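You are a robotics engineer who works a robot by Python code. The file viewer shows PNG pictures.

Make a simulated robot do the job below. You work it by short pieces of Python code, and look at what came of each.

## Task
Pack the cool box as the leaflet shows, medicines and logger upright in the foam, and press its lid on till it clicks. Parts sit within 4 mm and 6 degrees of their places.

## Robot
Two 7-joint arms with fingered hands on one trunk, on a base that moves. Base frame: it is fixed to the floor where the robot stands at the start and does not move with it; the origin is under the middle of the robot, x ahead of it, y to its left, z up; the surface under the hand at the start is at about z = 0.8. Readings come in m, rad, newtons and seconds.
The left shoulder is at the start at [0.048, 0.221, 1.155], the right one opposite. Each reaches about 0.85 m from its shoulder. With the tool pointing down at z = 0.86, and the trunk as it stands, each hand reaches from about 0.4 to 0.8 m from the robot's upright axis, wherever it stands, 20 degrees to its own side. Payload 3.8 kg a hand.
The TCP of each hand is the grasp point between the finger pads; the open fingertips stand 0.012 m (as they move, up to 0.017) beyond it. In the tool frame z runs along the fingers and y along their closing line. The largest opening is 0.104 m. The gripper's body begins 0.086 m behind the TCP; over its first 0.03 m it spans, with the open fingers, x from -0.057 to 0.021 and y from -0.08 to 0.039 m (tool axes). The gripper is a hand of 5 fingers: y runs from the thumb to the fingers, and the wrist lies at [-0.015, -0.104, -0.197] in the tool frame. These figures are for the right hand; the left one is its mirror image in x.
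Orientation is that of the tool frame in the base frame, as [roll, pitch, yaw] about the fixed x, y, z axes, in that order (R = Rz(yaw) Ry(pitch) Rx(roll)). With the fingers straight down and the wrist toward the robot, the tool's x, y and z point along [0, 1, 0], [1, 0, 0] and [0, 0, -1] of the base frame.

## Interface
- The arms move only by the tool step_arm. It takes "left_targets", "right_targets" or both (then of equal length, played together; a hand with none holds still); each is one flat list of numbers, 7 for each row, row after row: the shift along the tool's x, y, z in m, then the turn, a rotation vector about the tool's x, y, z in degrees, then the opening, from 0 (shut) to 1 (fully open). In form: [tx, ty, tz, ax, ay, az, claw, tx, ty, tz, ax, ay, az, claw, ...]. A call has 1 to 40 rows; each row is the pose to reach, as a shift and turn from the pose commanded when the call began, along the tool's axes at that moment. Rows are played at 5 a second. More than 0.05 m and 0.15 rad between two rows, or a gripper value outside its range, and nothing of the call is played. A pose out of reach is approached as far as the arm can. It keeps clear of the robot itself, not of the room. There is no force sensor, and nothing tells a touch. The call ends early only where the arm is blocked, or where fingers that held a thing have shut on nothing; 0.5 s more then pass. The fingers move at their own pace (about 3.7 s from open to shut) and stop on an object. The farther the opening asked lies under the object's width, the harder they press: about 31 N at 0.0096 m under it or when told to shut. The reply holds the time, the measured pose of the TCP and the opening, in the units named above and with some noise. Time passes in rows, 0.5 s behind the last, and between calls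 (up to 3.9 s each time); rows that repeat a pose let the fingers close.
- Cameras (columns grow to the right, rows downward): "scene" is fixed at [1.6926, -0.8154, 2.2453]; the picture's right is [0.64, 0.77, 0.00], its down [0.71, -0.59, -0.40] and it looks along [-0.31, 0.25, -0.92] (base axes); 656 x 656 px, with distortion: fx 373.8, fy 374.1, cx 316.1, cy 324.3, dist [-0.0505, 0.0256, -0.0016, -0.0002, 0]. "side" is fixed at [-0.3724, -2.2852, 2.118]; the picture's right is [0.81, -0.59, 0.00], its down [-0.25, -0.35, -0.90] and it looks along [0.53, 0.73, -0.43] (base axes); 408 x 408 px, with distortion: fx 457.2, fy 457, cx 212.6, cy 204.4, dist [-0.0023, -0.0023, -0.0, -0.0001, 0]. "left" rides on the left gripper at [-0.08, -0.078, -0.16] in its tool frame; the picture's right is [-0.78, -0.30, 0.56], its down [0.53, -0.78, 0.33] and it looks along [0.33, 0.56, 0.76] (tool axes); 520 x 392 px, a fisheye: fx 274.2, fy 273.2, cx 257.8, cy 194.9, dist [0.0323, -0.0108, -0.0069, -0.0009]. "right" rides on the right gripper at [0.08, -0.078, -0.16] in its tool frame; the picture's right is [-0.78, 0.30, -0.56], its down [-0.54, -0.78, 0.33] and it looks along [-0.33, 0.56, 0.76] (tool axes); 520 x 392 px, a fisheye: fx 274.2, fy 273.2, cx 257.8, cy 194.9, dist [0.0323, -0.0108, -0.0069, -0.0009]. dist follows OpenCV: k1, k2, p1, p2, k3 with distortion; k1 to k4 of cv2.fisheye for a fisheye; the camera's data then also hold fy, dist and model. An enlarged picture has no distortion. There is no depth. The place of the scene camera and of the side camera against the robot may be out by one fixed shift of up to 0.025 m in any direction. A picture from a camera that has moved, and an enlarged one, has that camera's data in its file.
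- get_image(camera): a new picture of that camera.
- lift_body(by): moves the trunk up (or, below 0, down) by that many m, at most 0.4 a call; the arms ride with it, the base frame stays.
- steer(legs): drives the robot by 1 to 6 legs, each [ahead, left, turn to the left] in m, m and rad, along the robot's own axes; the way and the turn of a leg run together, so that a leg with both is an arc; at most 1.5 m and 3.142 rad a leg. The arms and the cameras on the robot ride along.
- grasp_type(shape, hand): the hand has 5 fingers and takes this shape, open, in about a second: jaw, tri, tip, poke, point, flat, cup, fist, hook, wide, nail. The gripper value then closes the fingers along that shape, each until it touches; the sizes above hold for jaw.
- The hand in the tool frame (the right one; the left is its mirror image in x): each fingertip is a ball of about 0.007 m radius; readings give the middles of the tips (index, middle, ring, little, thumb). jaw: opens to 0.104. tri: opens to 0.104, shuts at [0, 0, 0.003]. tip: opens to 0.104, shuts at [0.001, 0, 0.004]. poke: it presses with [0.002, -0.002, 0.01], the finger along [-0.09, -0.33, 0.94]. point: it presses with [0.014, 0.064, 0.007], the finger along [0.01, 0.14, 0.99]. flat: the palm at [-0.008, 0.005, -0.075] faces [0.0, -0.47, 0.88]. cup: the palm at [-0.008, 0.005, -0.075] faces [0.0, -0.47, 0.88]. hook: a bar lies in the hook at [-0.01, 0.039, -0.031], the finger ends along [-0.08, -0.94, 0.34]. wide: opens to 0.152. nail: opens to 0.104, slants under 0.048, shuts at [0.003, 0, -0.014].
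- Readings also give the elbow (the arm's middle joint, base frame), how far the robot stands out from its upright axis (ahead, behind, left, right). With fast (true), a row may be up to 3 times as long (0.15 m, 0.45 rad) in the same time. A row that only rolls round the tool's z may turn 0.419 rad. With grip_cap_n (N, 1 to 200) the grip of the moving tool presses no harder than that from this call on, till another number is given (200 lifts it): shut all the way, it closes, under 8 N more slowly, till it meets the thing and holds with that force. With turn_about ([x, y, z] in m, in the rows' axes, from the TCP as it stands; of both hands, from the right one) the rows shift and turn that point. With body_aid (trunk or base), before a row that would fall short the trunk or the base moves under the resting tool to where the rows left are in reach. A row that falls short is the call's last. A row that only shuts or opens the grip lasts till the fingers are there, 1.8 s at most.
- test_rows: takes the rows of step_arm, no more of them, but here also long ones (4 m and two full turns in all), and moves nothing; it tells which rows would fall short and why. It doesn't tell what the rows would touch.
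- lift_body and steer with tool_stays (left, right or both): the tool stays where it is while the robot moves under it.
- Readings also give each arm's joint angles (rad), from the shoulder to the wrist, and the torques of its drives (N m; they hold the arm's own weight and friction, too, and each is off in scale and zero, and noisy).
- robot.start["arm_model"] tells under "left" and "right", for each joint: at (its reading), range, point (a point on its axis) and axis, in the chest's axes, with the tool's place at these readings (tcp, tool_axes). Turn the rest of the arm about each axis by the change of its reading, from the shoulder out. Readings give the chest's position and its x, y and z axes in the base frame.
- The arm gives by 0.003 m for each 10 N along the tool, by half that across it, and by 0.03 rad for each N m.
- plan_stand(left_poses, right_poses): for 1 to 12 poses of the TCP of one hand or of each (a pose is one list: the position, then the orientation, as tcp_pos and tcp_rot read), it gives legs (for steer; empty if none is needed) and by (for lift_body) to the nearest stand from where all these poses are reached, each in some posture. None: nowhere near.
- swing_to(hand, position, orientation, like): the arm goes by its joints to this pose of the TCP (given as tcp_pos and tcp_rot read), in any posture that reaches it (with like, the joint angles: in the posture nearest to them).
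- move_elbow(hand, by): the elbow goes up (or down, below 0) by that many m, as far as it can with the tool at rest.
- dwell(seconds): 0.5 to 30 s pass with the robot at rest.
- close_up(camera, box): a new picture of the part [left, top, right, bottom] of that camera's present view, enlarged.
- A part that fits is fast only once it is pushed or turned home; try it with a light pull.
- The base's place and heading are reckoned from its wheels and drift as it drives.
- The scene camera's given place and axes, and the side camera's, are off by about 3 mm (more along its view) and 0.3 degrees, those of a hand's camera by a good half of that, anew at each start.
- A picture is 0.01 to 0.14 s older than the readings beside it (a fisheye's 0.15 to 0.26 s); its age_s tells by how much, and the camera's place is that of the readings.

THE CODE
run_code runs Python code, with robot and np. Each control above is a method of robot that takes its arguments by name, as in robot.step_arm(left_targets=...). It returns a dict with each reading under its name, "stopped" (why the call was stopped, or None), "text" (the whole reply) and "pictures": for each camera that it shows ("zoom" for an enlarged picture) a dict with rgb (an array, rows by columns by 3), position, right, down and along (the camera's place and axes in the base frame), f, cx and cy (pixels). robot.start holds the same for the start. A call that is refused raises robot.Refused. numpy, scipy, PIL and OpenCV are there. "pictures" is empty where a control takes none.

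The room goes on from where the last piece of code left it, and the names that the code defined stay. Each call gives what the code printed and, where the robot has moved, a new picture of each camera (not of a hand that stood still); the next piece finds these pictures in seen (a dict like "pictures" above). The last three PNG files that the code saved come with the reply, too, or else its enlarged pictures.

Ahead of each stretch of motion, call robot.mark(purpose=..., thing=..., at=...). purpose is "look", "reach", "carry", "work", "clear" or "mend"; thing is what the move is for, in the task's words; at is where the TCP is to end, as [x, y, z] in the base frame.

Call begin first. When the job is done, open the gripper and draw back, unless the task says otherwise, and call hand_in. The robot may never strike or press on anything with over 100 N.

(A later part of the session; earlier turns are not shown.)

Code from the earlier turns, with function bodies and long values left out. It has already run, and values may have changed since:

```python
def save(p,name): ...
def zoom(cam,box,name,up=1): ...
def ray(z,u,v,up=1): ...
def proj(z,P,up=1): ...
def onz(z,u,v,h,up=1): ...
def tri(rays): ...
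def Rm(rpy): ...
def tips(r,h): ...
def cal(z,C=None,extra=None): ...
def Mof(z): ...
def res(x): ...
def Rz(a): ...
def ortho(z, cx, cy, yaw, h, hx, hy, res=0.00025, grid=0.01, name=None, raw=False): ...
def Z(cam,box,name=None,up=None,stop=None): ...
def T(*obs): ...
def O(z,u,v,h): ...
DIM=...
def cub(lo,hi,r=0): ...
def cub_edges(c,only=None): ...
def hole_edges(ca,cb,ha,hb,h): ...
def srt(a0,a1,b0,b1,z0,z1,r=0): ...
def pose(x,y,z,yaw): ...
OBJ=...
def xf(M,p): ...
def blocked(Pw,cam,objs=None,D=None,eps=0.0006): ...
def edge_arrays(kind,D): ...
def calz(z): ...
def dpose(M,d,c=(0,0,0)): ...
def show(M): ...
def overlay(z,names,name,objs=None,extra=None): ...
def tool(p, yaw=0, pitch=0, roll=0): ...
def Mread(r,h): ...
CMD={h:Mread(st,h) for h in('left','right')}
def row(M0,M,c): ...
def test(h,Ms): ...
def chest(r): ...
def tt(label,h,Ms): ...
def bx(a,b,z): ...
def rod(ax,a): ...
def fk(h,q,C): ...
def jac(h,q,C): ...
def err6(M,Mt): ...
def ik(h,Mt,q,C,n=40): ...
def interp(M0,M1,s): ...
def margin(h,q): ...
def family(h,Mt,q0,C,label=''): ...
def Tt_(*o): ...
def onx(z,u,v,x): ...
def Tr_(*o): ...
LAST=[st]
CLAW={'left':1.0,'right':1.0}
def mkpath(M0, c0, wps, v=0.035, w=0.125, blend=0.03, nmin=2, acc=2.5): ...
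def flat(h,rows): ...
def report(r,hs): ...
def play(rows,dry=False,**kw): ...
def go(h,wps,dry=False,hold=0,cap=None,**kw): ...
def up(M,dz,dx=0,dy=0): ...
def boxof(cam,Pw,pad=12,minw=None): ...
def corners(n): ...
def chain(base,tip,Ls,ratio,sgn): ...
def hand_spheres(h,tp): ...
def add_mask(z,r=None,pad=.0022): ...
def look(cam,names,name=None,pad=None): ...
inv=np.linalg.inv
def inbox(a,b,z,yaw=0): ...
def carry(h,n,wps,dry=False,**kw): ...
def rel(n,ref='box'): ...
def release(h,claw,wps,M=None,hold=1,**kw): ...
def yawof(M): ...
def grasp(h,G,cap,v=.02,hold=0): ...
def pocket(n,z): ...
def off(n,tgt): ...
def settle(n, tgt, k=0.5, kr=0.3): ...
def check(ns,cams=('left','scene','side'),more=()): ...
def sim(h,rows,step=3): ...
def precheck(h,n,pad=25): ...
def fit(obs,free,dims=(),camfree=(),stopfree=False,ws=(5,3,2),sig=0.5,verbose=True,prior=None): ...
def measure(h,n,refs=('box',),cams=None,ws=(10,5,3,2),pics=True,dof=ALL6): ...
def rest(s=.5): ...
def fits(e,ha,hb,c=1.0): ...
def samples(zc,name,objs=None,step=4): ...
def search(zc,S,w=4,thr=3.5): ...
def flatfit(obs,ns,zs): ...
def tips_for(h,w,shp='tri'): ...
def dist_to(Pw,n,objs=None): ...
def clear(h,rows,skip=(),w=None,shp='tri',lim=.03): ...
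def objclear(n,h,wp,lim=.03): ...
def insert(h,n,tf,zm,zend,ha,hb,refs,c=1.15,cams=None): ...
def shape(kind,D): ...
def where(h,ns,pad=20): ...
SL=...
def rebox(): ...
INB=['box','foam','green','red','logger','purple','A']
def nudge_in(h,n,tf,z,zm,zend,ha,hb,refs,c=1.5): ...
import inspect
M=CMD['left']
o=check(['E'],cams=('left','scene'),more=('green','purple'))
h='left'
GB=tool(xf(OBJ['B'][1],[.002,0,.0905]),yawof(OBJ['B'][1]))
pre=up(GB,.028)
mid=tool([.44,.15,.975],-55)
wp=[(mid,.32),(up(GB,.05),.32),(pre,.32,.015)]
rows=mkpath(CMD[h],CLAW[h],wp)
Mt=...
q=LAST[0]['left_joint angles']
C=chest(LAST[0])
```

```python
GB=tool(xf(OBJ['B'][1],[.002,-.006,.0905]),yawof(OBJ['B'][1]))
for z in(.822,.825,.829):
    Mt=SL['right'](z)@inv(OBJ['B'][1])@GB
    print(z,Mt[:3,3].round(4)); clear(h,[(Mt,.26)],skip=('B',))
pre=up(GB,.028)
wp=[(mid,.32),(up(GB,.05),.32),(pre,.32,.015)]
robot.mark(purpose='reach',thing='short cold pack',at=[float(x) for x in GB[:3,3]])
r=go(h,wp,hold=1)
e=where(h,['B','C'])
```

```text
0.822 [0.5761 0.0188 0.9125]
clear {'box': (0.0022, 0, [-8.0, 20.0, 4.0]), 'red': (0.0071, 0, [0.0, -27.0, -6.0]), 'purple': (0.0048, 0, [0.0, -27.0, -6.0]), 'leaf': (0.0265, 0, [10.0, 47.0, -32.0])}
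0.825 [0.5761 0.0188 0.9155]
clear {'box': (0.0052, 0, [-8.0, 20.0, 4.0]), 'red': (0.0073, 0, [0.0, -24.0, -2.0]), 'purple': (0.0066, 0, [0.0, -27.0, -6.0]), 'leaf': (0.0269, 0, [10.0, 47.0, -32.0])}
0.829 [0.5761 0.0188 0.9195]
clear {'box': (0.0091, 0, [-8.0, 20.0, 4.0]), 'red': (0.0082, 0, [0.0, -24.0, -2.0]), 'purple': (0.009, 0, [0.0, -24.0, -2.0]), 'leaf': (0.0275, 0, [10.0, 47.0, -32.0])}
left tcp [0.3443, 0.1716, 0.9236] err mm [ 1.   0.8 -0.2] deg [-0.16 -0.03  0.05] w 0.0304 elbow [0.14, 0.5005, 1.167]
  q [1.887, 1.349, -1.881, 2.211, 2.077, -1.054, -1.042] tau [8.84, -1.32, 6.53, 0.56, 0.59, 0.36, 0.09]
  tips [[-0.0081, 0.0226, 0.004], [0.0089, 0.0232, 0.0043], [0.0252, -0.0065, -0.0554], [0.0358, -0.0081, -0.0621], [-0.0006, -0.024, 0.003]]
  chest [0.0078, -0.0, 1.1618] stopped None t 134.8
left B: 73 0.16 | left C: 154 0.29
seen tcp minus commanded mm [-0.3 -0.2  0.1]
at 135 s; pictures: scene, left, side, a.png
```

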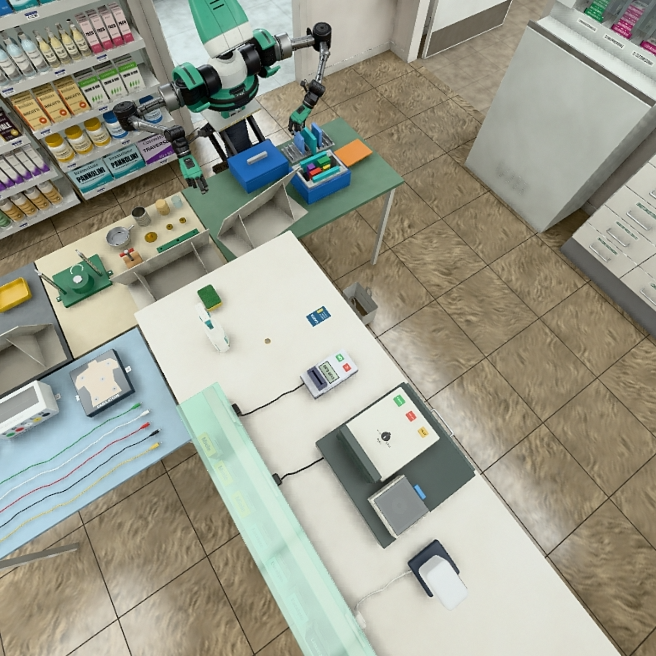

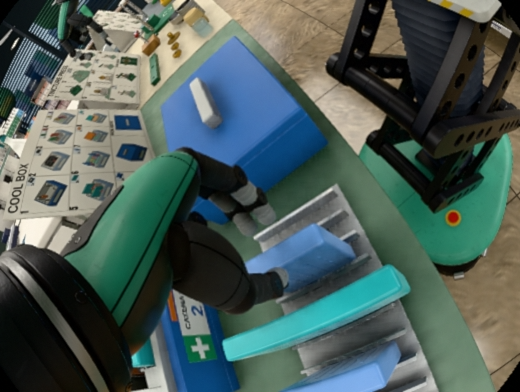

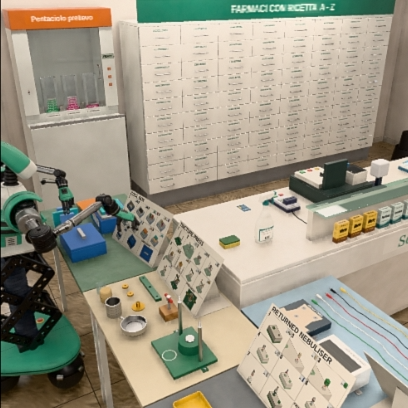

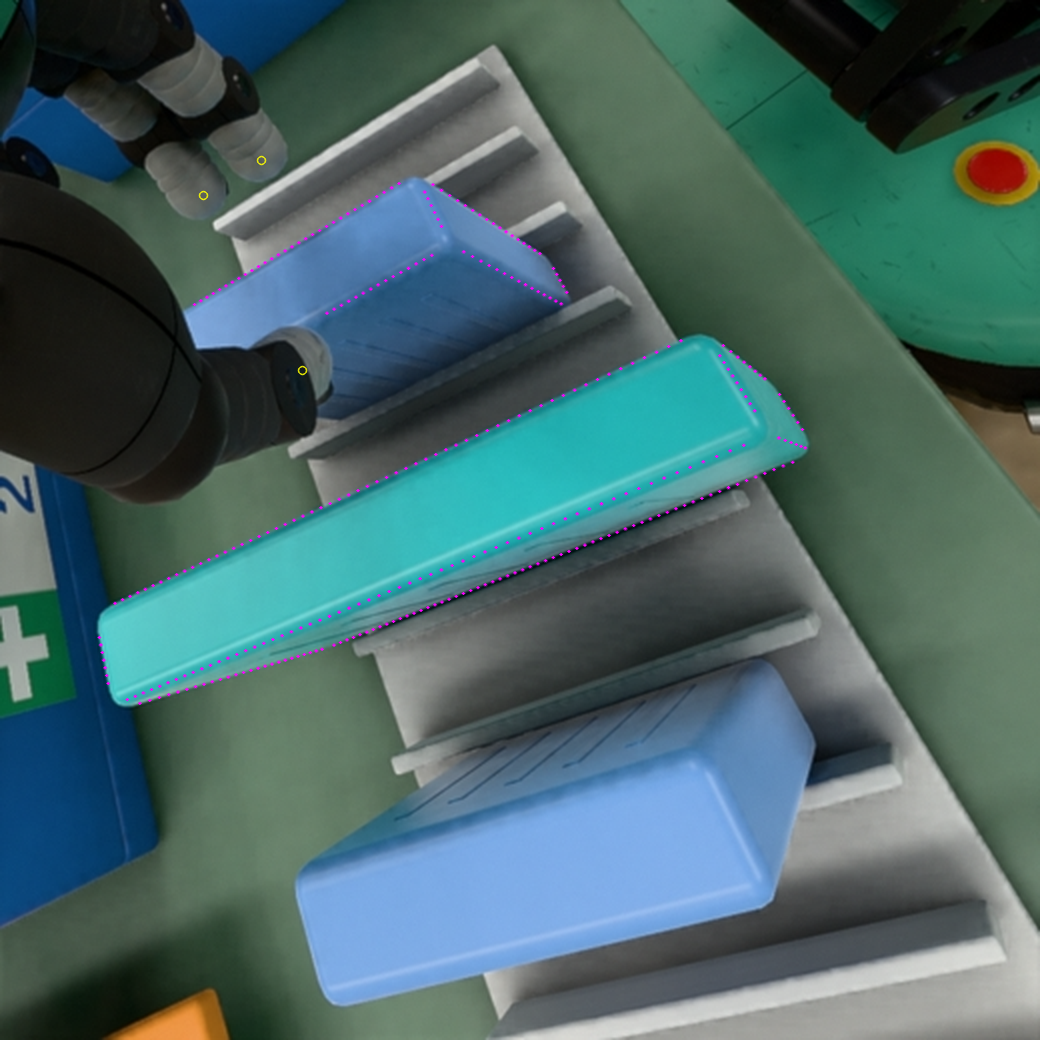

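```python
r=grasp(h,GB,22,hold=1)
B0=OBJ['B'][1].copy()
tf=SL['right']
wp=[(up(B0,.03),.02),(up(B0,.10,.02,-.02),),(inbox(-.13,-.075,.935,-90),),(inbox(-.02,-.0891,.932,-90),.025),(tf(.922),.012),(tf(.910),.01)]
objclear('B',h,wp)
Gi=inv(B0)@CMD[h];rows=mkpath(CMD[h],0,[(a[0]@Gi,0)+tuple(a[1:]) for a in wp],v=.03)
clear(h,rows,skip=('B',),w=.018,lim=.06);carry(h,'B',wp,dry=True,v=.03)
```

```text
left tcp [0.3441, 0.1713, 0.8958] err mm [0.8 0.5 0. ] deg [-0.16 -0.03  0.17] w 0.0117 elbow [0.1442, 0.4984, 1.1632]
  q [1.904, 1.328, -1.984, 2.201, 2.053, -0.983, -1.077] tau [9.3, -1.88, 6.83, 1.03, 0.62, 0.36, 0.08]
  tips [[-0.0086, 0.0137, 0.0038], [0.0082, 0.0142, 0.0041], [0.0256, -0.0068, -0.0629], [0.0351, -0.0075, -0.0673], [0.0002, -0.0154, 0.0031]]
  chest [0.0082, 0.0003, 1.1585] stopped None t 137.5
objclear 18 {'rack': (0.0006, 1), 'E': (0.0076, 15), 'red': (0.0141, 17), 'A': (0.0098, 16), 'box': (0.0118, 17), 'purple': (0.0269, 17)}
clear {'C': (0.0096, 0, [0.0, -30.0, -15.0]), 'leaf': (0.0534, 18, [9.0, 36.0, -14.0])}
19 rows: every row is in reach
at 137 s; pictures: scene, left, side
```

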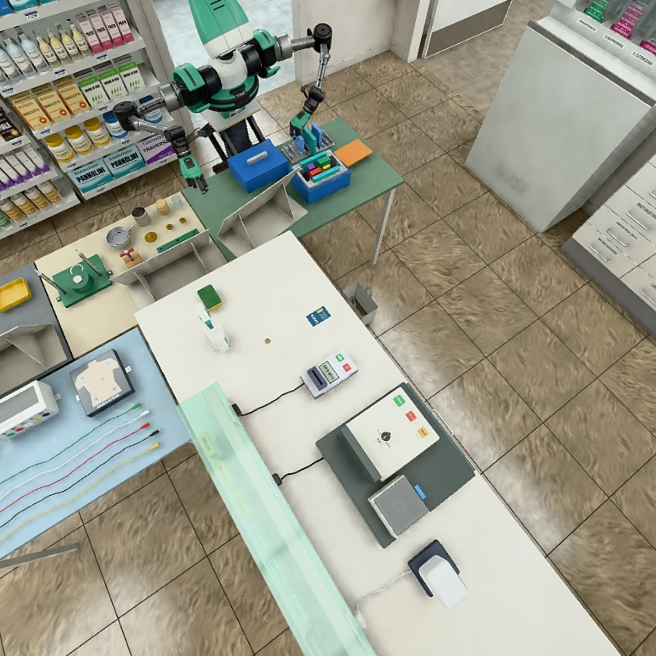

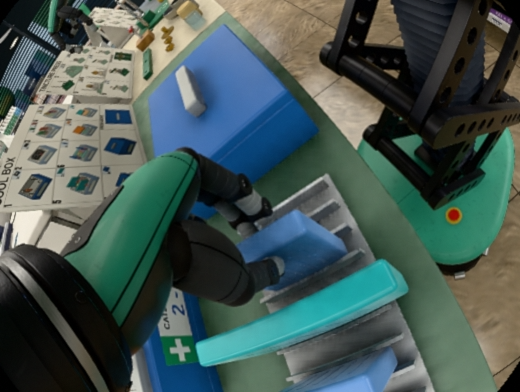

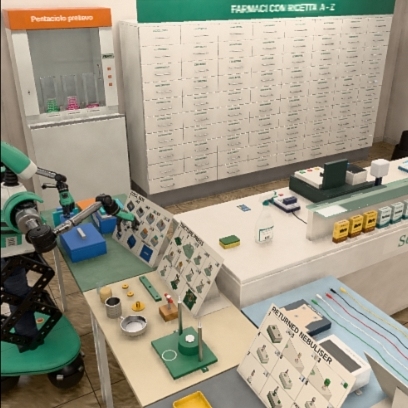

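```python
wp=[(up(B0,.03),.02),(up(B0,.10,.02,-.02),),(inbox(-.13,-.075,.938,-90),),(inbox(-.012,-.0891,.935,-90),.025),(tf(.924),.012),(tf(.910),.01)]
robot.mark(purpose='carry',thing='short cold pack',at=[float(x) for x in (tf(.824)@Gi)[:3,3]])
r=carry(h,'B',wp,hold=1,v=.03)
RF=('box','green','red','logger','purple','A','E')
o=measure(h,'B',refs=RF,ws=(14,10,5,3,2));e=off('B',tf(.910))
```

```text
left tcp [0.5771, 0.0187, 0.9992] err mm [ 1.  -0.1 -1.3] deg [-0.15  0.02 -0.05] w 0.0116 elbow [0.3271, 0.3008, 1.2001]
  q [1.88, 0.363, -1.758, 1.037, 2.36, -1.244, -1.152] tau [19.6, -0.46, 7.38, -1.36, 0.8, 0.39, 0.04]
  tips [[-0.0086, 0.0137, 0.0038], [0.0082, 0.0142, 0.0041], [0.025, -0.0055, -0.0652], [0.0364, -0.0063, -0.07], [0.0002, -0.0154, 0.0031]]
  chest [0.0084, 0.0001, 1.1583] stopped None t 141.6
left B: 117 0.47 | left box: 154 0.17 | left red: 95 0.43 | left purple: 79 0.45 | left A: 36 0.57 | left E: 21 0.84 | left box: 553 0.21 | left green: 73 0.07 | left red: 41 0.15 | left logger: 31 0.35 | left purple: 25 0.21 | left A: 92 0.89 | left E: 113 0.32 | scene B: 91 0.25 | scene box: 878 0.24 | scene green: 95 0.11 | scene red: 82 0.35 | scene logger: 47 0.35 | scene purple: 35 0.18 | scene A: 131 0.47 | scene E: 86 0.53
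B [0.582  0.0198 0.9098] rpy [ -0.26   1.24 -98.45] sd [0.1  0.11 0.14 0.09 0.13 0.13]
OFF B [ 0.21 -0.28 -0.19 -0.26  1.24 -0.82]
at 142 s; pictures: scene, left, side, a.png, b.png
```

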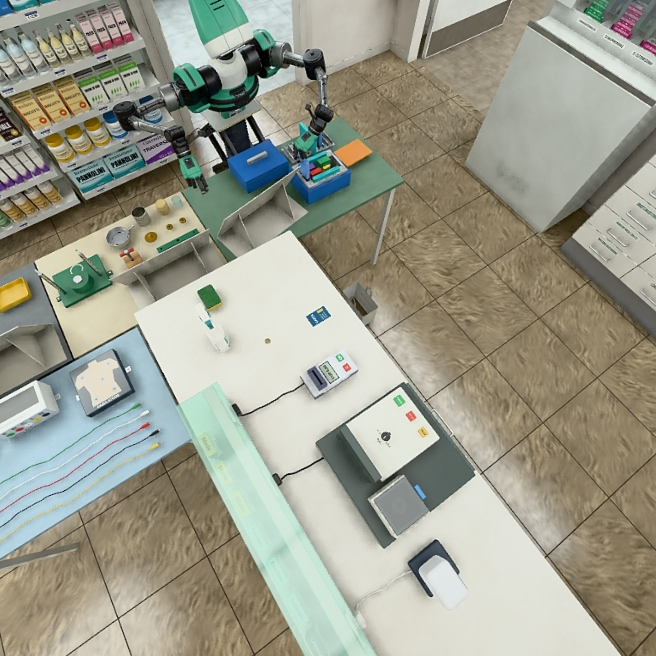

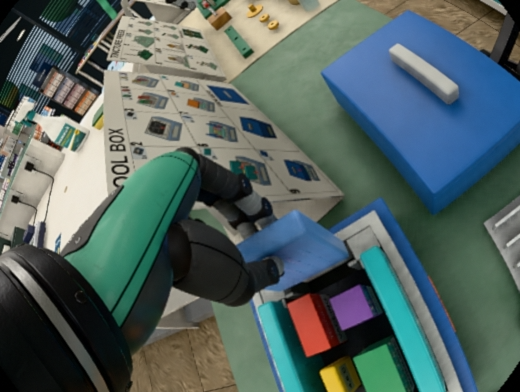

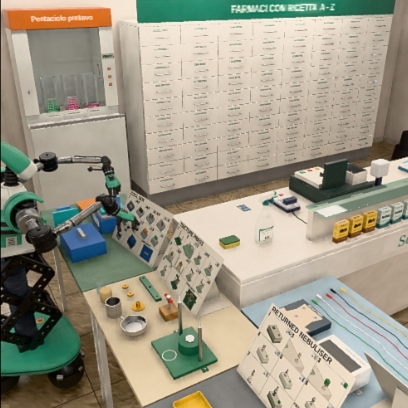

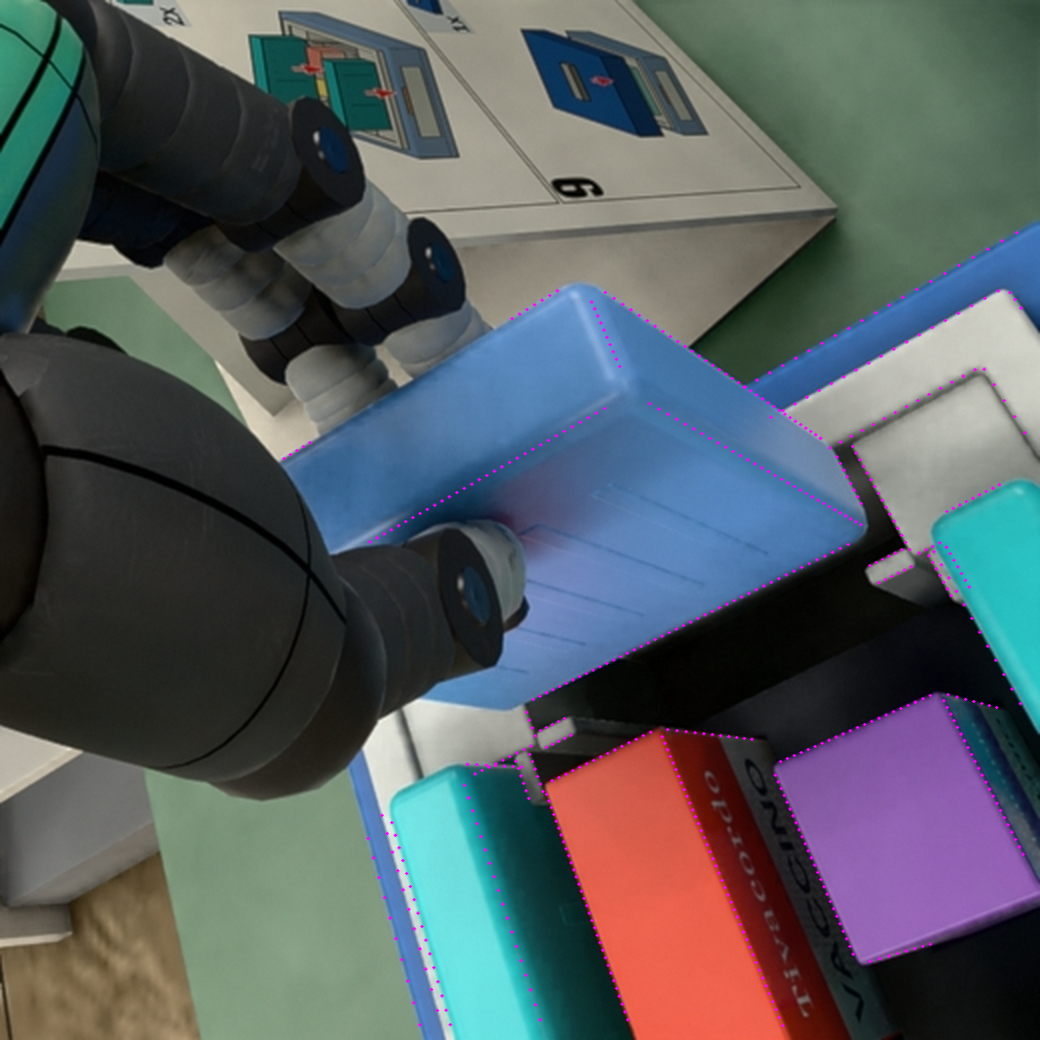

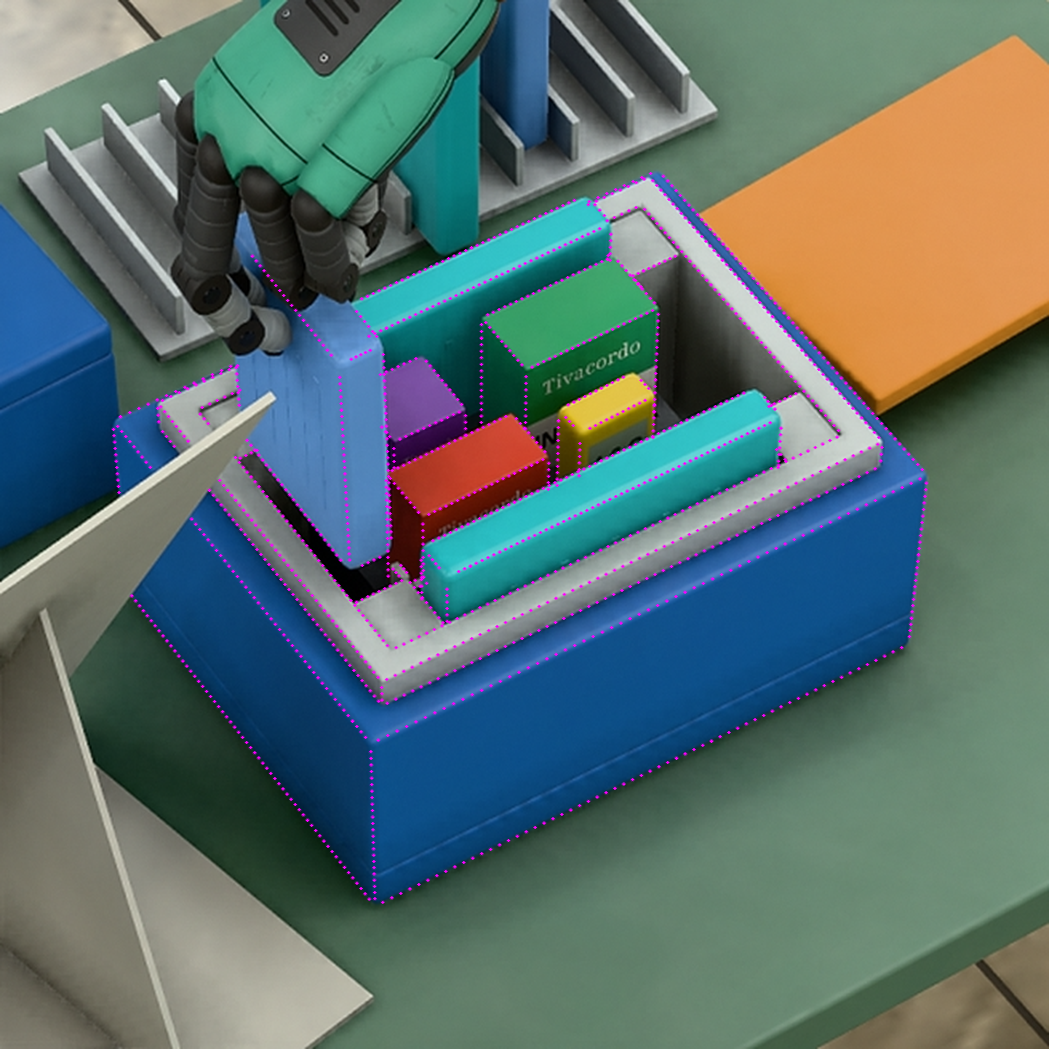

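```python
RF=('box','green','red','logger','purple')
settle('B',tf(.910),.7,.6)
r=carry(h,'B',[(tf(.901),.006),(tf(.888),.005)],acc=1.5)
o=measure(h,'B',refs=RF);e=off('B',tf(.888))
assert e[2]<2.2 and np.abs(e[3:5]).max()<2.2,'caught'
settle('B',tf(.888),.4,.3);OBJ['B'][1][2,3]=.888
r=carry(h,'B',[(tf(.824),.014)],acc=1.5)
o=measure(h,'B',refs=RF);e=off('B',tf(.824))
clear(h,[(CMD[h],.26)],skip=('B',))
```

```text
left tcp [0.5766, 0.0193, 0.979] err mm [ 0.4 -0.8  0.3] deg [-0.09 -0.01  0.15] w 0.0112 elbow [0.3288, 0.3034, 1.1893]
  q [1.84, 0.382, -1.754, 1.063, 2.342, -1.204, -1.161] tau [19.39, -0.82, 7.6, -1.29, 0.81, 0.35, 0.05]
  tips [[-0.0086, 0.0137, 0.0038], [0.0082, 0.0142, 0.0041], [0.0243, -0.0036, -0.0645], [0.0364, -0.0063, -0.07], [0.0002, -0.0154, 0.0031]]
  chest [0.0085, 0.0003, 1.1583] stopped None t 143.1
left B: 89 0.11 | left box: 142 0.23 | left red: 97 0.40 | left purple: 90 0.38 | left box: 563 0.24 | left green: 83 0.11 | left red: 44 0.19 | left logger: 35 0.42 | left purple: 27 0.21 | scene B: 61 0.24 | scene box: 866 0.22 | scene green: 95 0.09 | scene red: 70 0.28 | scene logger: 45 0.38 | scene purple: 31 0.11
B [0.5817 0.02   0.8892] rpy [  0.25   0.39 -97.14] sd [0.19 0.12 0.2  0.08 0.16 0.15]
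OFF B [ 0.06 -0.54  1.23  0.25  0.39  0.49]
left tcp [0.5774, 0.0204, 0.9155] err mm [0.8 0.2 0.8] deg [ 0.02 -0.1   0.29] w 0.0112 elbow [0.3294, 0.2999, 1.1561]
  q [1.733, 0.374, -1.778, 1.045, 2.318, -1.124, -1.229] tau [19.75, 0.25, 7.31, -0.47, 0.74, 0.31, 0.12]
  tips [[-0.0086, 0.0137, 0.0038], [0.0082, 0.0142, 0.0041], [0.0243, -0.0036, -0.0645], [0.0364, -0.0063, -0.07], [0.0002, -0.0154, 0.0031]]
  chest [0.0082, 0.0001, 1.159] stopped None t 144.7
left B: 28 0.37 | left box: 148 0.42 | left red: 51 0.56 | left purple: 124 0.29 | left box: 407 0.31 | left green: 120 0.30 | left red: 37 0.29 | left logger: 48 0.50 | left purple: 33 0.33 | scene B: 31 0.64 | scene box: 812 0.23 | scene green: 95 0.07 | scene red: 66 0.11 | scene logger: 47 0.39 | scene purple: 25 0.14
B [0.5812 0.0195 0.8242] rpy [ -0.51  -1.01 -97.77] sd [1.84 3.52 0.46 1.92 0.98 0.62]
OFF B [ 0.66 -1.04  0.23 -0.51 -1.01 -0.14]
clear {'box': (0.0046, 0, [-8.0, 20.0, 4.0]), 'red': (0.007, 0, [0.0, -24.0, -2.0]), 'purple': (0.0046, 0, [0.0, -27.0, -6.0]), 'leaf': (0.0285, 0, [10.0, 47.0, -32.0])}
at 145 s; pictures: scene, left, side, a.png, b.png
```

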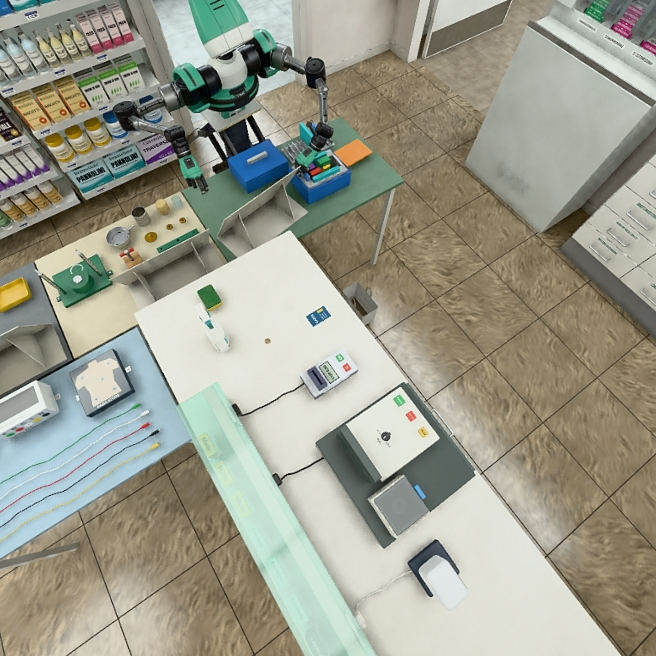

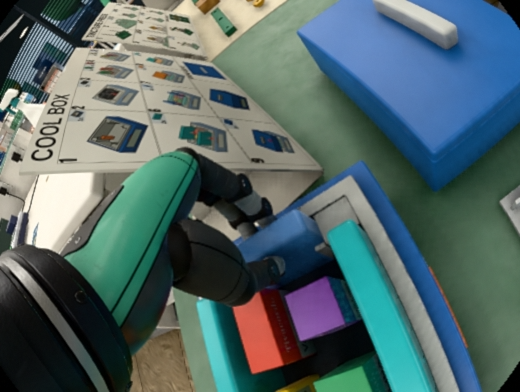

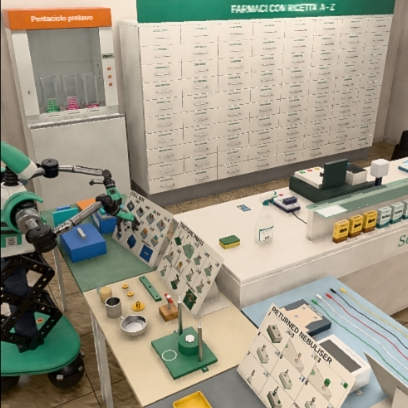

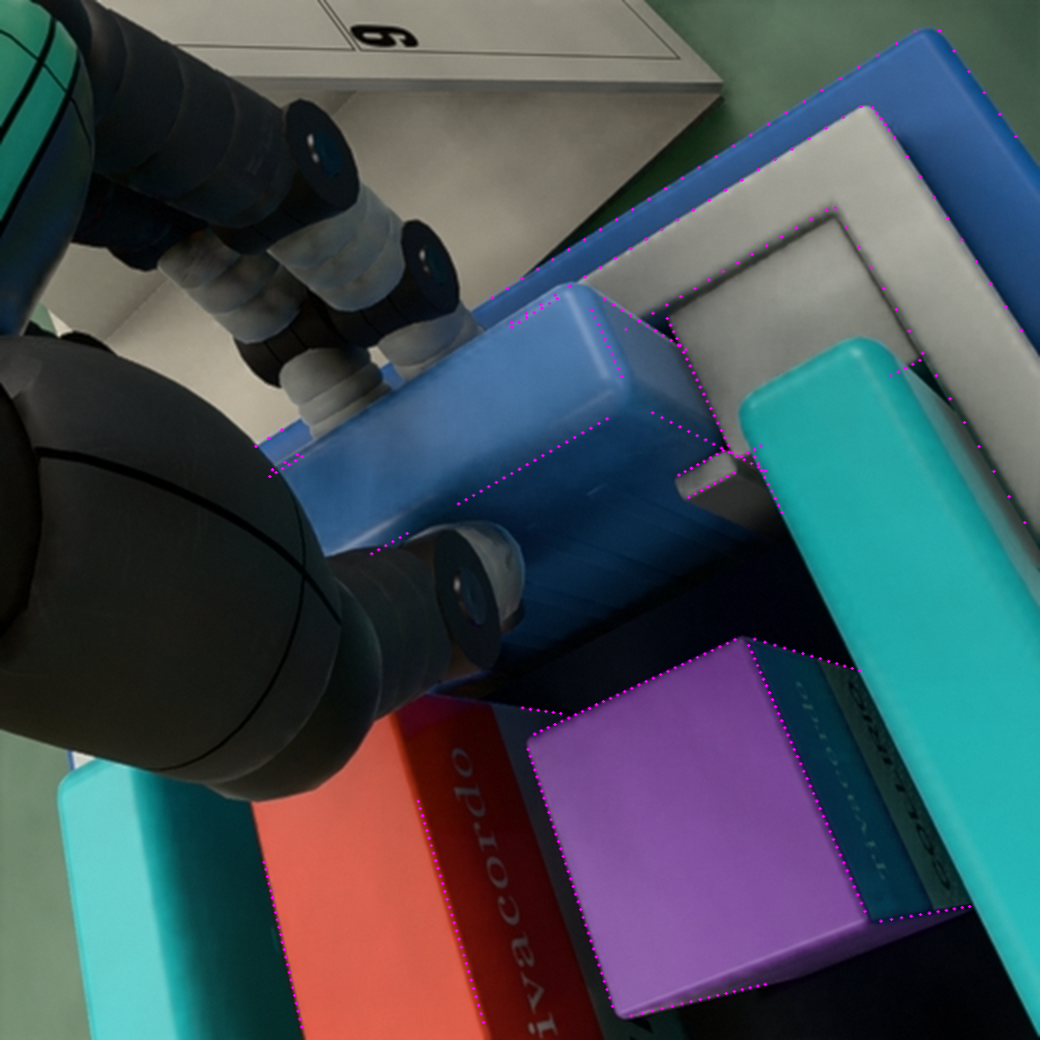

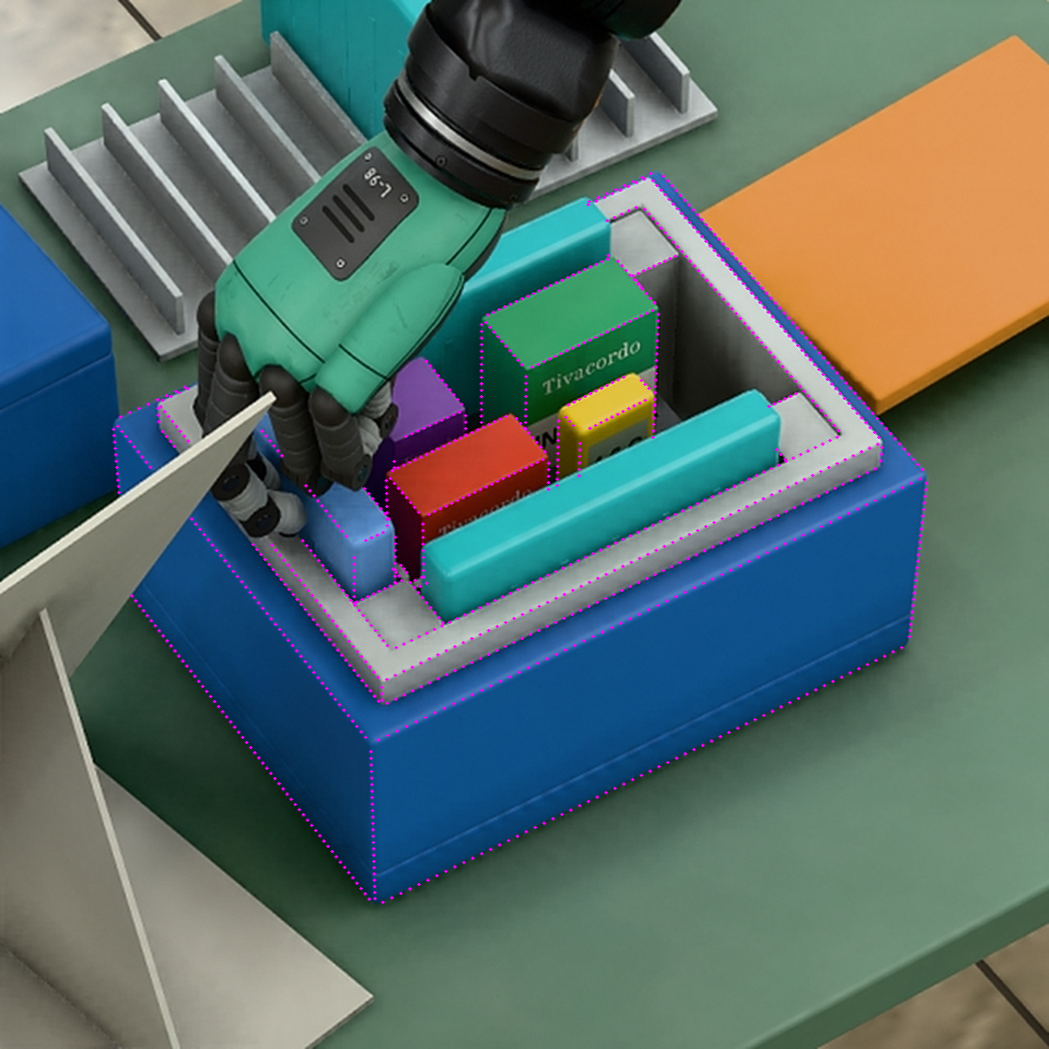

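```python
Bh=OBJ['B'][1].copy();OBJ['B'][1]=SL['right'](.82)
tfl=lambda z: SL['left'](z)@pose(0,0,0,180)
q=LAST[0]['left_joint angles'];C=chest(LAST[0])
for pit in(0,5,8):
  for dy in(0,.012):
    GD=tool(xf(OBJ['D'][1],[0,dy,.0905]),yawof(OBJ['D'][1]),pit)
    print('--',pit,dy);clear(h,[(GD,.24)],skip=('D',));clear(h,[(GD,.24)],w=.018,skip=('D',))
    for z in(.824,.83,.836):
        Mt=tfl(z)@inv(OBJ['D'][1])@GD;print(z,end=' ');clear(h,[(Mt,.25)],skip=('D',),lim=.012)
f=family(h,GD,q,C,'GD');f=family(h,Mt,q,C,'slot');f=family(h,up(Mt,.1),q,C,'slot up')
print([ (j['range']) for j in robot.start['arm_model']['left']['joints']] if 'joints' in robot.start['arm_model']['left'] else robot.start['arm_model']['left'])
```

```text
-- 0 0
clear {'C': (-0.0007, 0, [9.0, 38.0, -14.0])}
clear {'C': (0.0013, 0, [9.0, 36.0, -14.0])}
0.824 clear {'box': (0.0044, 0, [0.0, -21.0, 3.0]), 'green': (-0.0064, 0, [-9.0, 24.0, -2.0]), 'logger': (0.0053, 0, [9.0, 35.0, -5.0])}
0.83 clear {'box': (0.0104, 0, [0.0, -21.0, 3.0]), 'green': (-0.0044, 0, [-8.0, 20.0, 4.0]), 'logger': (0.0088, 0, [9.0, 35.0, -5.0])}
0.836 clear {'green': (0.0002, 0, [-8.0, 20.0, 4.0])}
-- 0 0.012
clear {'C': (-0.0007, 0, [9.0, 38.0, -14.0])}
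clear {'C': (0.0013, 0, [9.0, 36.0, -14.0])}
0.824 clear {'box': (0.0044, 0, [0.0, -21.0, 3.0]), 'green': (0.0023, 0, [-9.0, 24.0, -2.0]), 'logger': (0.0045, 0, [9.0, 35.0, -5.0])}
0.83 clear {'box': (0.0104, 0, [0.0, -21.0, 3.0]), 'green': (0.0031, 0, [-8.0, 20.0, 4.0]), 'logger': (0.0081, 0, [9.0, 35.0, -5.0])}
0.836 clear {'green': (0.0052, 0, [-8.0, 20.0, 4.0])}
-- 5 0
clear {'C': (0.0012, 0, [9.0, 36.0, -10.0])}
clear {'C': (0.0036, 0, [9.0, 34.0, -9.0])}
0.824 clear {'box': (0.0027, 0, [0.0, -21.0, 3.0]), 'green': (-0.0048, 0, [-8.0, 20.0, 4.0]), 'logger': (0.0073, 0, [9.0, 35.0, -5.0])}
0.83 clear {'box': (0.0087, 0, [0.0, -21.0, 3.0]), 'green': (-0.0036, 0, [-8.0, 20.0, 4.0]), 'logger': (0.0114, 0, [9.0, 35.0, -5.0])}
0.836 clear {'green': (0.0018, 0, [-8.0, 20.0, 4.0])}
-- 5 0.012
clear {'C': (0.0012, 0, [9.0, 36.0, -10.0])}
clear {'C': (0.0036, 0, [9.0, 34.0, -9.0])}
0.824 clear {'box': (0.0027, 0, [0.0, -21.0, 3.0]), 'green': (0.0027, 0, [-9.0, 24.0, -2.0]), 'logger': (0.0066, 0, [9.0, 35.0, -5.0])}
0.83 clear {'box': (0.0087, 0, [0.0, -21.0, 3.0]), 'green': (0.0033, 0, [-8.0, 20.0, 4.0]), 'logger': (0.0108, 0, [9.0, 35.0, -5.0])}
0.836 clear {'green': (0.0062, 0, [-8.0, 20.0, 4.0])}
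-- 8 0
clear {'C': (0.0025, 0, [9.0, 34.0, -5.0])}
clear {'C': (0.0048, 0, [9.0, 34.0, -9.0])}
0.824 clear {'box': (0.0016, 0, [0.0, -21.0, 3.0]), 'green': (-0.0049, 0, [-8.0, 20.0, 4.0]), 'logger': (0.0087, 0, [9.0, 35.0, -5.0])}
0.83 clear {'box': (0.0076, 0, [0.0, -21.0, 3.0]), 'green': (-0.0029, 0, [-8.0, 20.0, 4.0])}
0.836 clear {'green': (0.0027, 0, [-8.0, 20.0, 4.0])}
-- 8 0.012
clear {'C': (0.0025, 0, [9.0, 34.0, -5.0])}
clear {'C': (0.0048, 0, [9.0, 34.0, -9.0])}
0.824 clear {'box': (0.0016, 0, [0.0, -21.0, 3.0]), 'green': (0.0029, 0, [-8.0, 20.0, 4.0]), 'logger': (0.0081, 0, [9.0, 35.0, -5.0])}
0.83 clear {'box': (0.0076, 0, [0.0, -21.0, 3.0]), 'green': (0.0036, 0, [-8.0, 20.0, 4.0])}
0.836 clear {'green': (0.0068, 0, [-8.0, 20.0, 4.0])}
GD d 0.415 wrist [0.412 0.403 1.076] n 42 
     elbow [0.11 0.41 0.94] q [ 0.3   0.68  0.16  1.88  1.6  -1.96 -1.24] 
     elbow [0.11 0.51 1.17] q [ 2.34  1.4  -2.49  1.88  2.41 -1.16 -1.6 ]
slot d 0.613 wrist [0.65  0.322 1.107] n 43 
     elbow [0.34 0.22 1.12] q [ 1.55 -0.11  1.3   0.55 -0.57 -1.95 -1.98] 
     elbow [0.32 0.32 1.16] q [ 1.76  0.43 -2.04  0.55  2.77 -1.48 -1.75]
slot up d 0.613 wrist [0.65  0.322 1.207] n 27 
     elbow [0.33 0.28 1.13] q [ 1.51  0.23 -0.18  0.54  1.08 -1.97 -1.49] 
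     elbow [0.32 0.32 1.2 ] q [ 1.92  0.43 -2.03  0.54  2.77 -1.61 -1.63]
{'at': [1.21649, 0.80791, -0.36268, 2.03121, 1.00182, -2.0101, 0.64036], 'range': [[-1.15192, 2.96706], [-0.40143, 2.56563], [-2.56563, 2.56563], [0.03491, 2.51327], [-2.86234, 2.86234], [-2.00713, 2.00713], [-3.00197, 3.00197]], 'point': [[0.0397, 0.1521, 0.0002], [0.0397, 0.2211, 0.0002], [0.0965, 0.2844, -0.0208], [0.2457, 0.4249, -0.0464], [0.2931, 0.3841, 0.0428], [0.3417, 0.2635, 0.224], [0.3803, 0.2635, 0.1849]], 'axis': [[0.0, -1.0, 0.0], [0.3467, 0.0, 0.938], [-0.6481, -0.7228, 0.2396], [0.5109, -0.6461, -0.5671], [-0.2178, 0.5408, -0.8124], [-0.4253, -0.8018, -0.4197], [-0.7024, 0.0, 0.7118]], 'slides': [False, False, False, False, False, False, False], 'tcp': [0.4714, 0.2485, 0.0424], 'tool_axes': [[0.0001, 1.0, 0.0], [0.9912, -0.0001, 0.1326], [0.1326, 0.0, -0.9912]]}
at 145 s; pictures: none, as the robot has not moved
```

```python
Df=OBJ['D'][1]@pose(0,0,0,180)
for dy in(0,-.006,-.009):
    GD=tool(xf(Df,[.002,dy,.0905]),yawof(Df))
    print('--',dy);clear(h,[(GD,.32)],skip=('D',))
    for z in(.824,.83):
        Mt=SL['left'](z)@inv(Df)@GD;print(z,end=' ');clear(h,[(Mt,.25)],skip=('D',),lim=.012)
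M=CMD[h]
wp=[(up(M,.015),.26,.012),(up(M,.045,0,.005),.32,.02),(tool([.49,.17,.975],-8),.32),(up(GD,.055),.32),(up(GD,.028),.32,.015)]
rows=mkpath(M,.26,wp);sim(h,rows,3);clear(h,rows);play({h:rows},dry=True)
rr=[(tool([.49,.17,.975],-8),.32),(up(GD,.03),.32),(GD,.32),(up(GD,.13),.32),(up(Mt,.11),.32),(up(Mt,.07),.32),(Mt,.32)]
print(robot.test_rows(left_targets=flat(h,rr))['text'][:600])
qq=np.array(q)
for m,c in rows: qq,ok=ik(h,m,qq,C)
f=family(h,GD,qq,C,'GD');f=family(h,up(GD,.13),qq,C,'GDup');f=family(h,Mt,qq,C,'slot');f=family(h,up(Mt,.11),qq,C,'slot up')
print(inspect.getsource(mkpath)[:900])
```

```text
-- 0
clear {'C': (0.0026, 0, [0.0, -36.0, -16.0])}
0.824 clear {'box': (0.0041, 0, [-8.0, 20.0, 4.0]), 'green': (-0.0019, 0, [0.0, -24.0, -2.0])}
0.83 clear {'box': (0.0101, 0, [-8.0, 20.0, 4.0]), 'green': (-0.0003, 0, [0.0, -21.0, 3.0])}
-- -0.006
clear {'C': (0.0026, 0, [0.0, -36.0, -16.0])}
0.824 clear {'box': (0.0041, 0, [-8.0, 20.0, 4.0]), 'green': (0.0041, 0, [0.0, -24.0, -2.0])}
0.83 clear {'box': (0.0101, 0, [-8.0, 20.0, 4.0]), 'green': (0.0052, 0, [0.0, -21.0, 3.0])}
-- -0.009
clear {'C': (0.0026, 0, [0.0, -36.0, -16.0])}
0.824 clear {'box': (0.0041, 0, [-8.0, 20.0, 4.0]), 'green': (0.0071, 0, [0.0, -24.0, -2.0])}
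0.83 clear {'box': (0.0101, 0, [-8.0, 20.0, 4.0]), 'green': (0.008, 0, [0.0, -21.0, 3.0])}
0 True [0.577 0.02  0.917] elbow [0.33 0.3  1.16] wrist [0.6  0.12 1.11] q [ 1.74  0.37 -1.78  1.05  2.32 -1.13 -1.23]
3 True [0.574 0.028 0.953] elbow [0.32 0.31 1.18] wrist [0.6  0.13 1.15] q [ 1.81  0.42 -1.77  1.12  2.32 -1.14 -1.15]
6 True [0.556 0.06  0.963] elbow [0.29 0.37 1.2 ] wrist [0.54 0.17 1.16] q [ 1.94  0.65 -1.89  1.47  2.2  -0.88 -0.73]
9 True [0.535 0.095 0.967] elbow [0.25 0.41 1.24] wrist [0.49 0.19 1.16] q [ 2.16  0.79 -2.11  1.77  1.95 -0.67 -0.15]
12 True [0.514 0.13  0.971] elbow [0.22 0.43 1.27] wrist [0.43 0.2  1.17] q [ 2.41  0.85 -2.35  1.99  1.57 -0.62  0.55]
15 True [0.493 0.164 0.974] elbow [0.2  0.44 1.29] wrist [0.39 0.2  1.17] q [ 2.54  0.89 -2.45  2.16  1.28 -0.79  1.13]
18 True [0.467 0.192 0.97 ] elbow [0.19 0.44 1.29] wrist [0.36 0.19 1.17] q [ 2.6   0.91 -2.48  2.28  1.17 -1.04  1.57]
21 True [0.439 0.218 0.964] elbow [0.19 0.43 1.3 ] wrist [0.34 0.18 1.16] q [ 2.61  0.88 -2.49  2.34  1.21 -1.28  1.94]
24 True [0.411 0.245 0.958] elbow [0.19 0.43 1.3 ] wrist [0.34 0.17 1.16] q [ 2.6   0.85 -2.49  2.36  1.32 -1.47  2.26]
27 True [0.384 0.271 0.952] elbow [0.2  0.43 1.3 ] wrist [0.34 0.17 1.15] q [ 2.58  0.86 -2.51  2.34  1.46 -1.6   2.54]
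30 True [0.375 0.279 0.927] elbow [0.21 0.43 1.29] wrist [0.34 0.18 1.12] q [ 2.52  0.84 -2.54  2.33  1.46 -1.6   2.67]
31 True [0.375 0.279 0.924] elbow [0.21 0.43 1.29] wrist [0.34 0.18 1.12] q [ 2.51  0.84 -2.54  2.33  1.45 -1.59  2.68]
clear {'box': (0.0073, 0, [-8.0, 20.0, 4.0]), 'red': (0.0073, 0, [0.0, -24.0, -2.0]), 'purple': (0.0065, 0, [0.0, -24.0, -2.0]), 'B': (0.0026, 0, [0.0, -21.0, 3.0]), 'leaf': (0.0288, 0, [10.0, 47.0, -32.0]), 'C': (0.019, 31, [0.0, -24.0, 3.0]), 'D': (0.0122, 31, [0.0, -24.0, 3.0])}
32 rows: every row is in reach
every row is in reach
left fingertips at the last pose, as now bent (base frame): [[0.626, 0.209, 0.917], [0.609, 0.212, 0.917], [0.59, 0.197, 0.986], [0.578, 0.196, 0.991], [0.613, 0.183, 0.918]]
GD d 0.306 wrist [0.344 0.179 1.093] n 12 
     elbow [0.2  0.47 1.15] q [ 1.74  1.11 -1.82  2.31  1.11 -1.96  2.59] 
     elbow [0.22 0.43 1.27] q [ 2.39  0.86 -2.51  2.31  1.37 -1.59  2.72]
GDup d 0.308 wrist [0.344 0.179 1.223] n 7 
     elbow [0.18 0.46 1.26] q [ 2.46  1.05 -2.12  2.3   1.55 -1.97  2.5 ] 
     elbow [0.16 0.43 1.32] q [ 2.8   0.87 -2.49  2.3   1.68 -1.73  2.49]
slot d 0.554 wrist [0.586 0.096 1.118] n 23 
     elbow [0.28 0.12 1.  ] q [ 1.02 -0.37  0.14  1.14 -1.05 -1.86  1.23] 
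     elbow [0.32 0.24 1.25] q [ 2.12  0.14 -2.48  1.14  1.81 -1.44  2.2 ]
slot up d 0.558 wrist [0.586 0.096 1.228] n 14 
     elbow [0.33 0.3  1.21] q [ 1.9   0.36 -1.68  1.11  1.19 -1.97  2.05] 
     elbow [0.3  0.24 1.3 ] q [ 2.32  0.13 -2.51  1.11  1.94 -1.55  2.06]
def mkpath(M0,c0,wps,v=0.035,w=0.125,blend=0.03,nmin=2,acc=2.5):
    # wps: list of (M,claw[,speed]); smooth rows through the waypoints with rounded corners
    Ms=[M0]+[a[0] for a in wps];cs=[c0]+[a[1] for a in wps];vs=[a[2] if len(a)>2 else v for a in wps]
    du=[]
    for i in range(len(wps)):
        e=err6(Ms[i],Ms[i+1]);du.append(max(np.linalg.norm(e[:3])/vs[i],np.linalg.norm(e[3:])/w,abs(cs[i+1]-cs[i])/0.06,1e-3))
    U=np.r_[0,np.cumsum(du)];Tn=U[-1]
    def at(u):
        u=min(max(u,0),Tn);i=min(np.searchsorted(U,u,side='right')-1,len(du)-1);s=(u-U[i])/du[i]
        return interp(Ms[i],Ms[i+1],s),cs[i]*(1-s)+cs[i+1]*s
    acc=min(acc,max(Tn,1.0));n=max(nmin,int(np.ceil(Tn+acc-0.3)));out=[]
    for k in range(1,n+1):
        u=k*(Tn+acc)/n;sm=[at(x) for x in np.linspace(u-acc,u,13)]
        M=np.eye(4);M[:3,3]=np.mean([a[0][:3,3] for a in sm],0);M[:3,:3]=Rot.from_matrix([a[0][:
at 145 s; pictures: scene, side
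```

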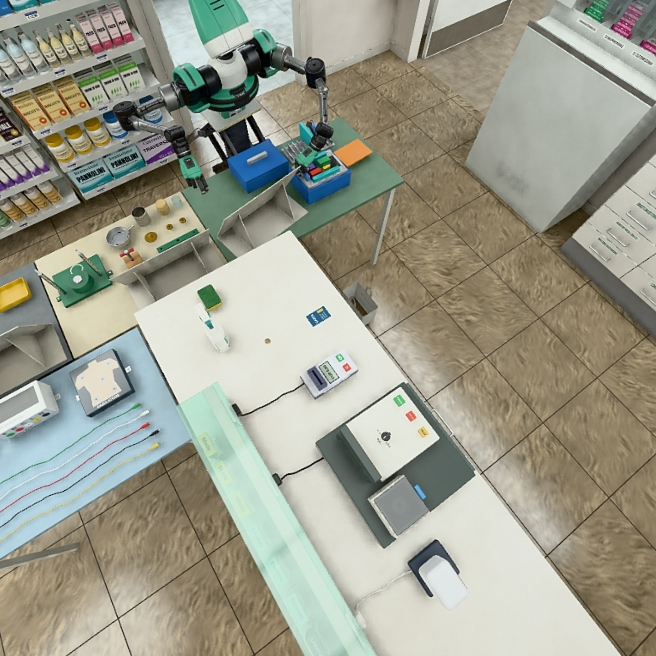

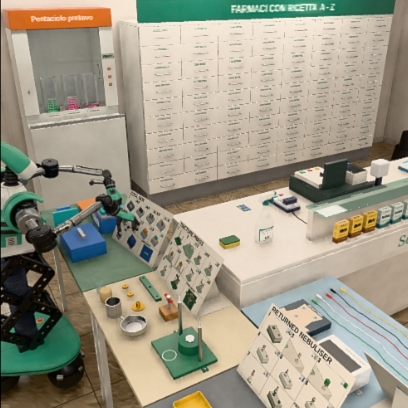

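```python
OBJ['D'][1]=Df
GD=tool(xf(Df,[.002,-.007,.0905]),yawof(Df))
M=CMD[h]
robot.mark(purpose='clear',thing='short cold pack',at=[float(x) for x in up(M,.03)[:3,3]])
r=release(h,.26,[(up(M,.015),.26,.012),(up(M,.03),.28,.02)],M=M,hold=1,acc=1.0)
robot.mark(purpose='reach',thing='second short cold pack',at=[float(x) for x in GD[:3,3]])
wp=[(up(M,.045,0,.005),.32,.02),(tool([.49,.17,.975],-8),.32),(up(GD,.055),.32),(up(GD,.028),.32,.015)]
r=go(h,wp,hold=1,w=.14)
e=where(h,['D','C'])
o=check(['B'],cams=('scene',),more=('red','purple'));flatfit(o,['B'],[.82]);INB.append('B');rebox()
z=look(h,['D','C'],pad=20);overlay(z,['D','C'],'b.png',extra=tips(LAST[0],h))
```

```text
left tcp [0.5775, 0.0202, 0.9453] err mm [ 0.9 -0.   0.6] deg [ 0.02 -0.1   0.41] w 0.0282 elbow [0.329, 0.3019, 1.1676]
  q [1.775, 0.384, -1.751, 1.063, 2.311, -1.162, -1.187] tau [18.7, -0.74, 7.02, -0.91, 0.78, 0.16, 0.04]
  tips [[-0.0081, 0.0222, 0.0045], [0.0079, 0.0217, 0.0033], [0.0253, -0.0069, -0.0567], [0.0363, -0.0077, -0.0612], [-0.0003, -0.0229, 0.0026]]
  chest [0.008, 0.0001, 1.159] stopped None t 147.0
left tcp [0.3736, 0.28, 0.9238] err mm [0.7 0.6 0.1] deg [ 0.06 -0.18 -0.04] w 0.0318 elbow [0.2052, 0.4615, 1.2138]
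  q [2.183, 1.049, -2.185, 2.337, 1.297, -1.843, 2.635] tau [9.64, -3.63, 5.76, -0.11, -0.52, -0.64, 0.09]
  tips [[-0.0079, 0.0227, 0.0047], [0.0081, 0.0241, 0.004], [0.0253, -0.0069, -0.0567], [0.0363, -0.0077, -0.0612], [-0.0005, -0.0251, 0.0029]]
  chest [0.0083, 0.0002, 1.1581] stopped None t 152.8
left D: 83 0.22 | left C: 164 0.39
seen tcp minus commanded mm [-0.3  1.   2.2]
box [0.594  0.1083 0.8   ] rpy [ 0.    0.   -7.65]
B in box: mm [ -0.1  -89.    19.77] rpy [  0.31  -0.75 -90.06]
red in box: mm [ 21.84 -36.95  24.  ] rpy [0.   0.   0.33]
purple in box: mm [-21.27 -36.19  24.  ] rpy [ 0.    0.   -0.73]
B in box: mm [ -0.55 -87.91  20.  ] rpy [  0.     0.   -89.99]
at 153 s; pictures: scene, left, side, a.png, b.png
```

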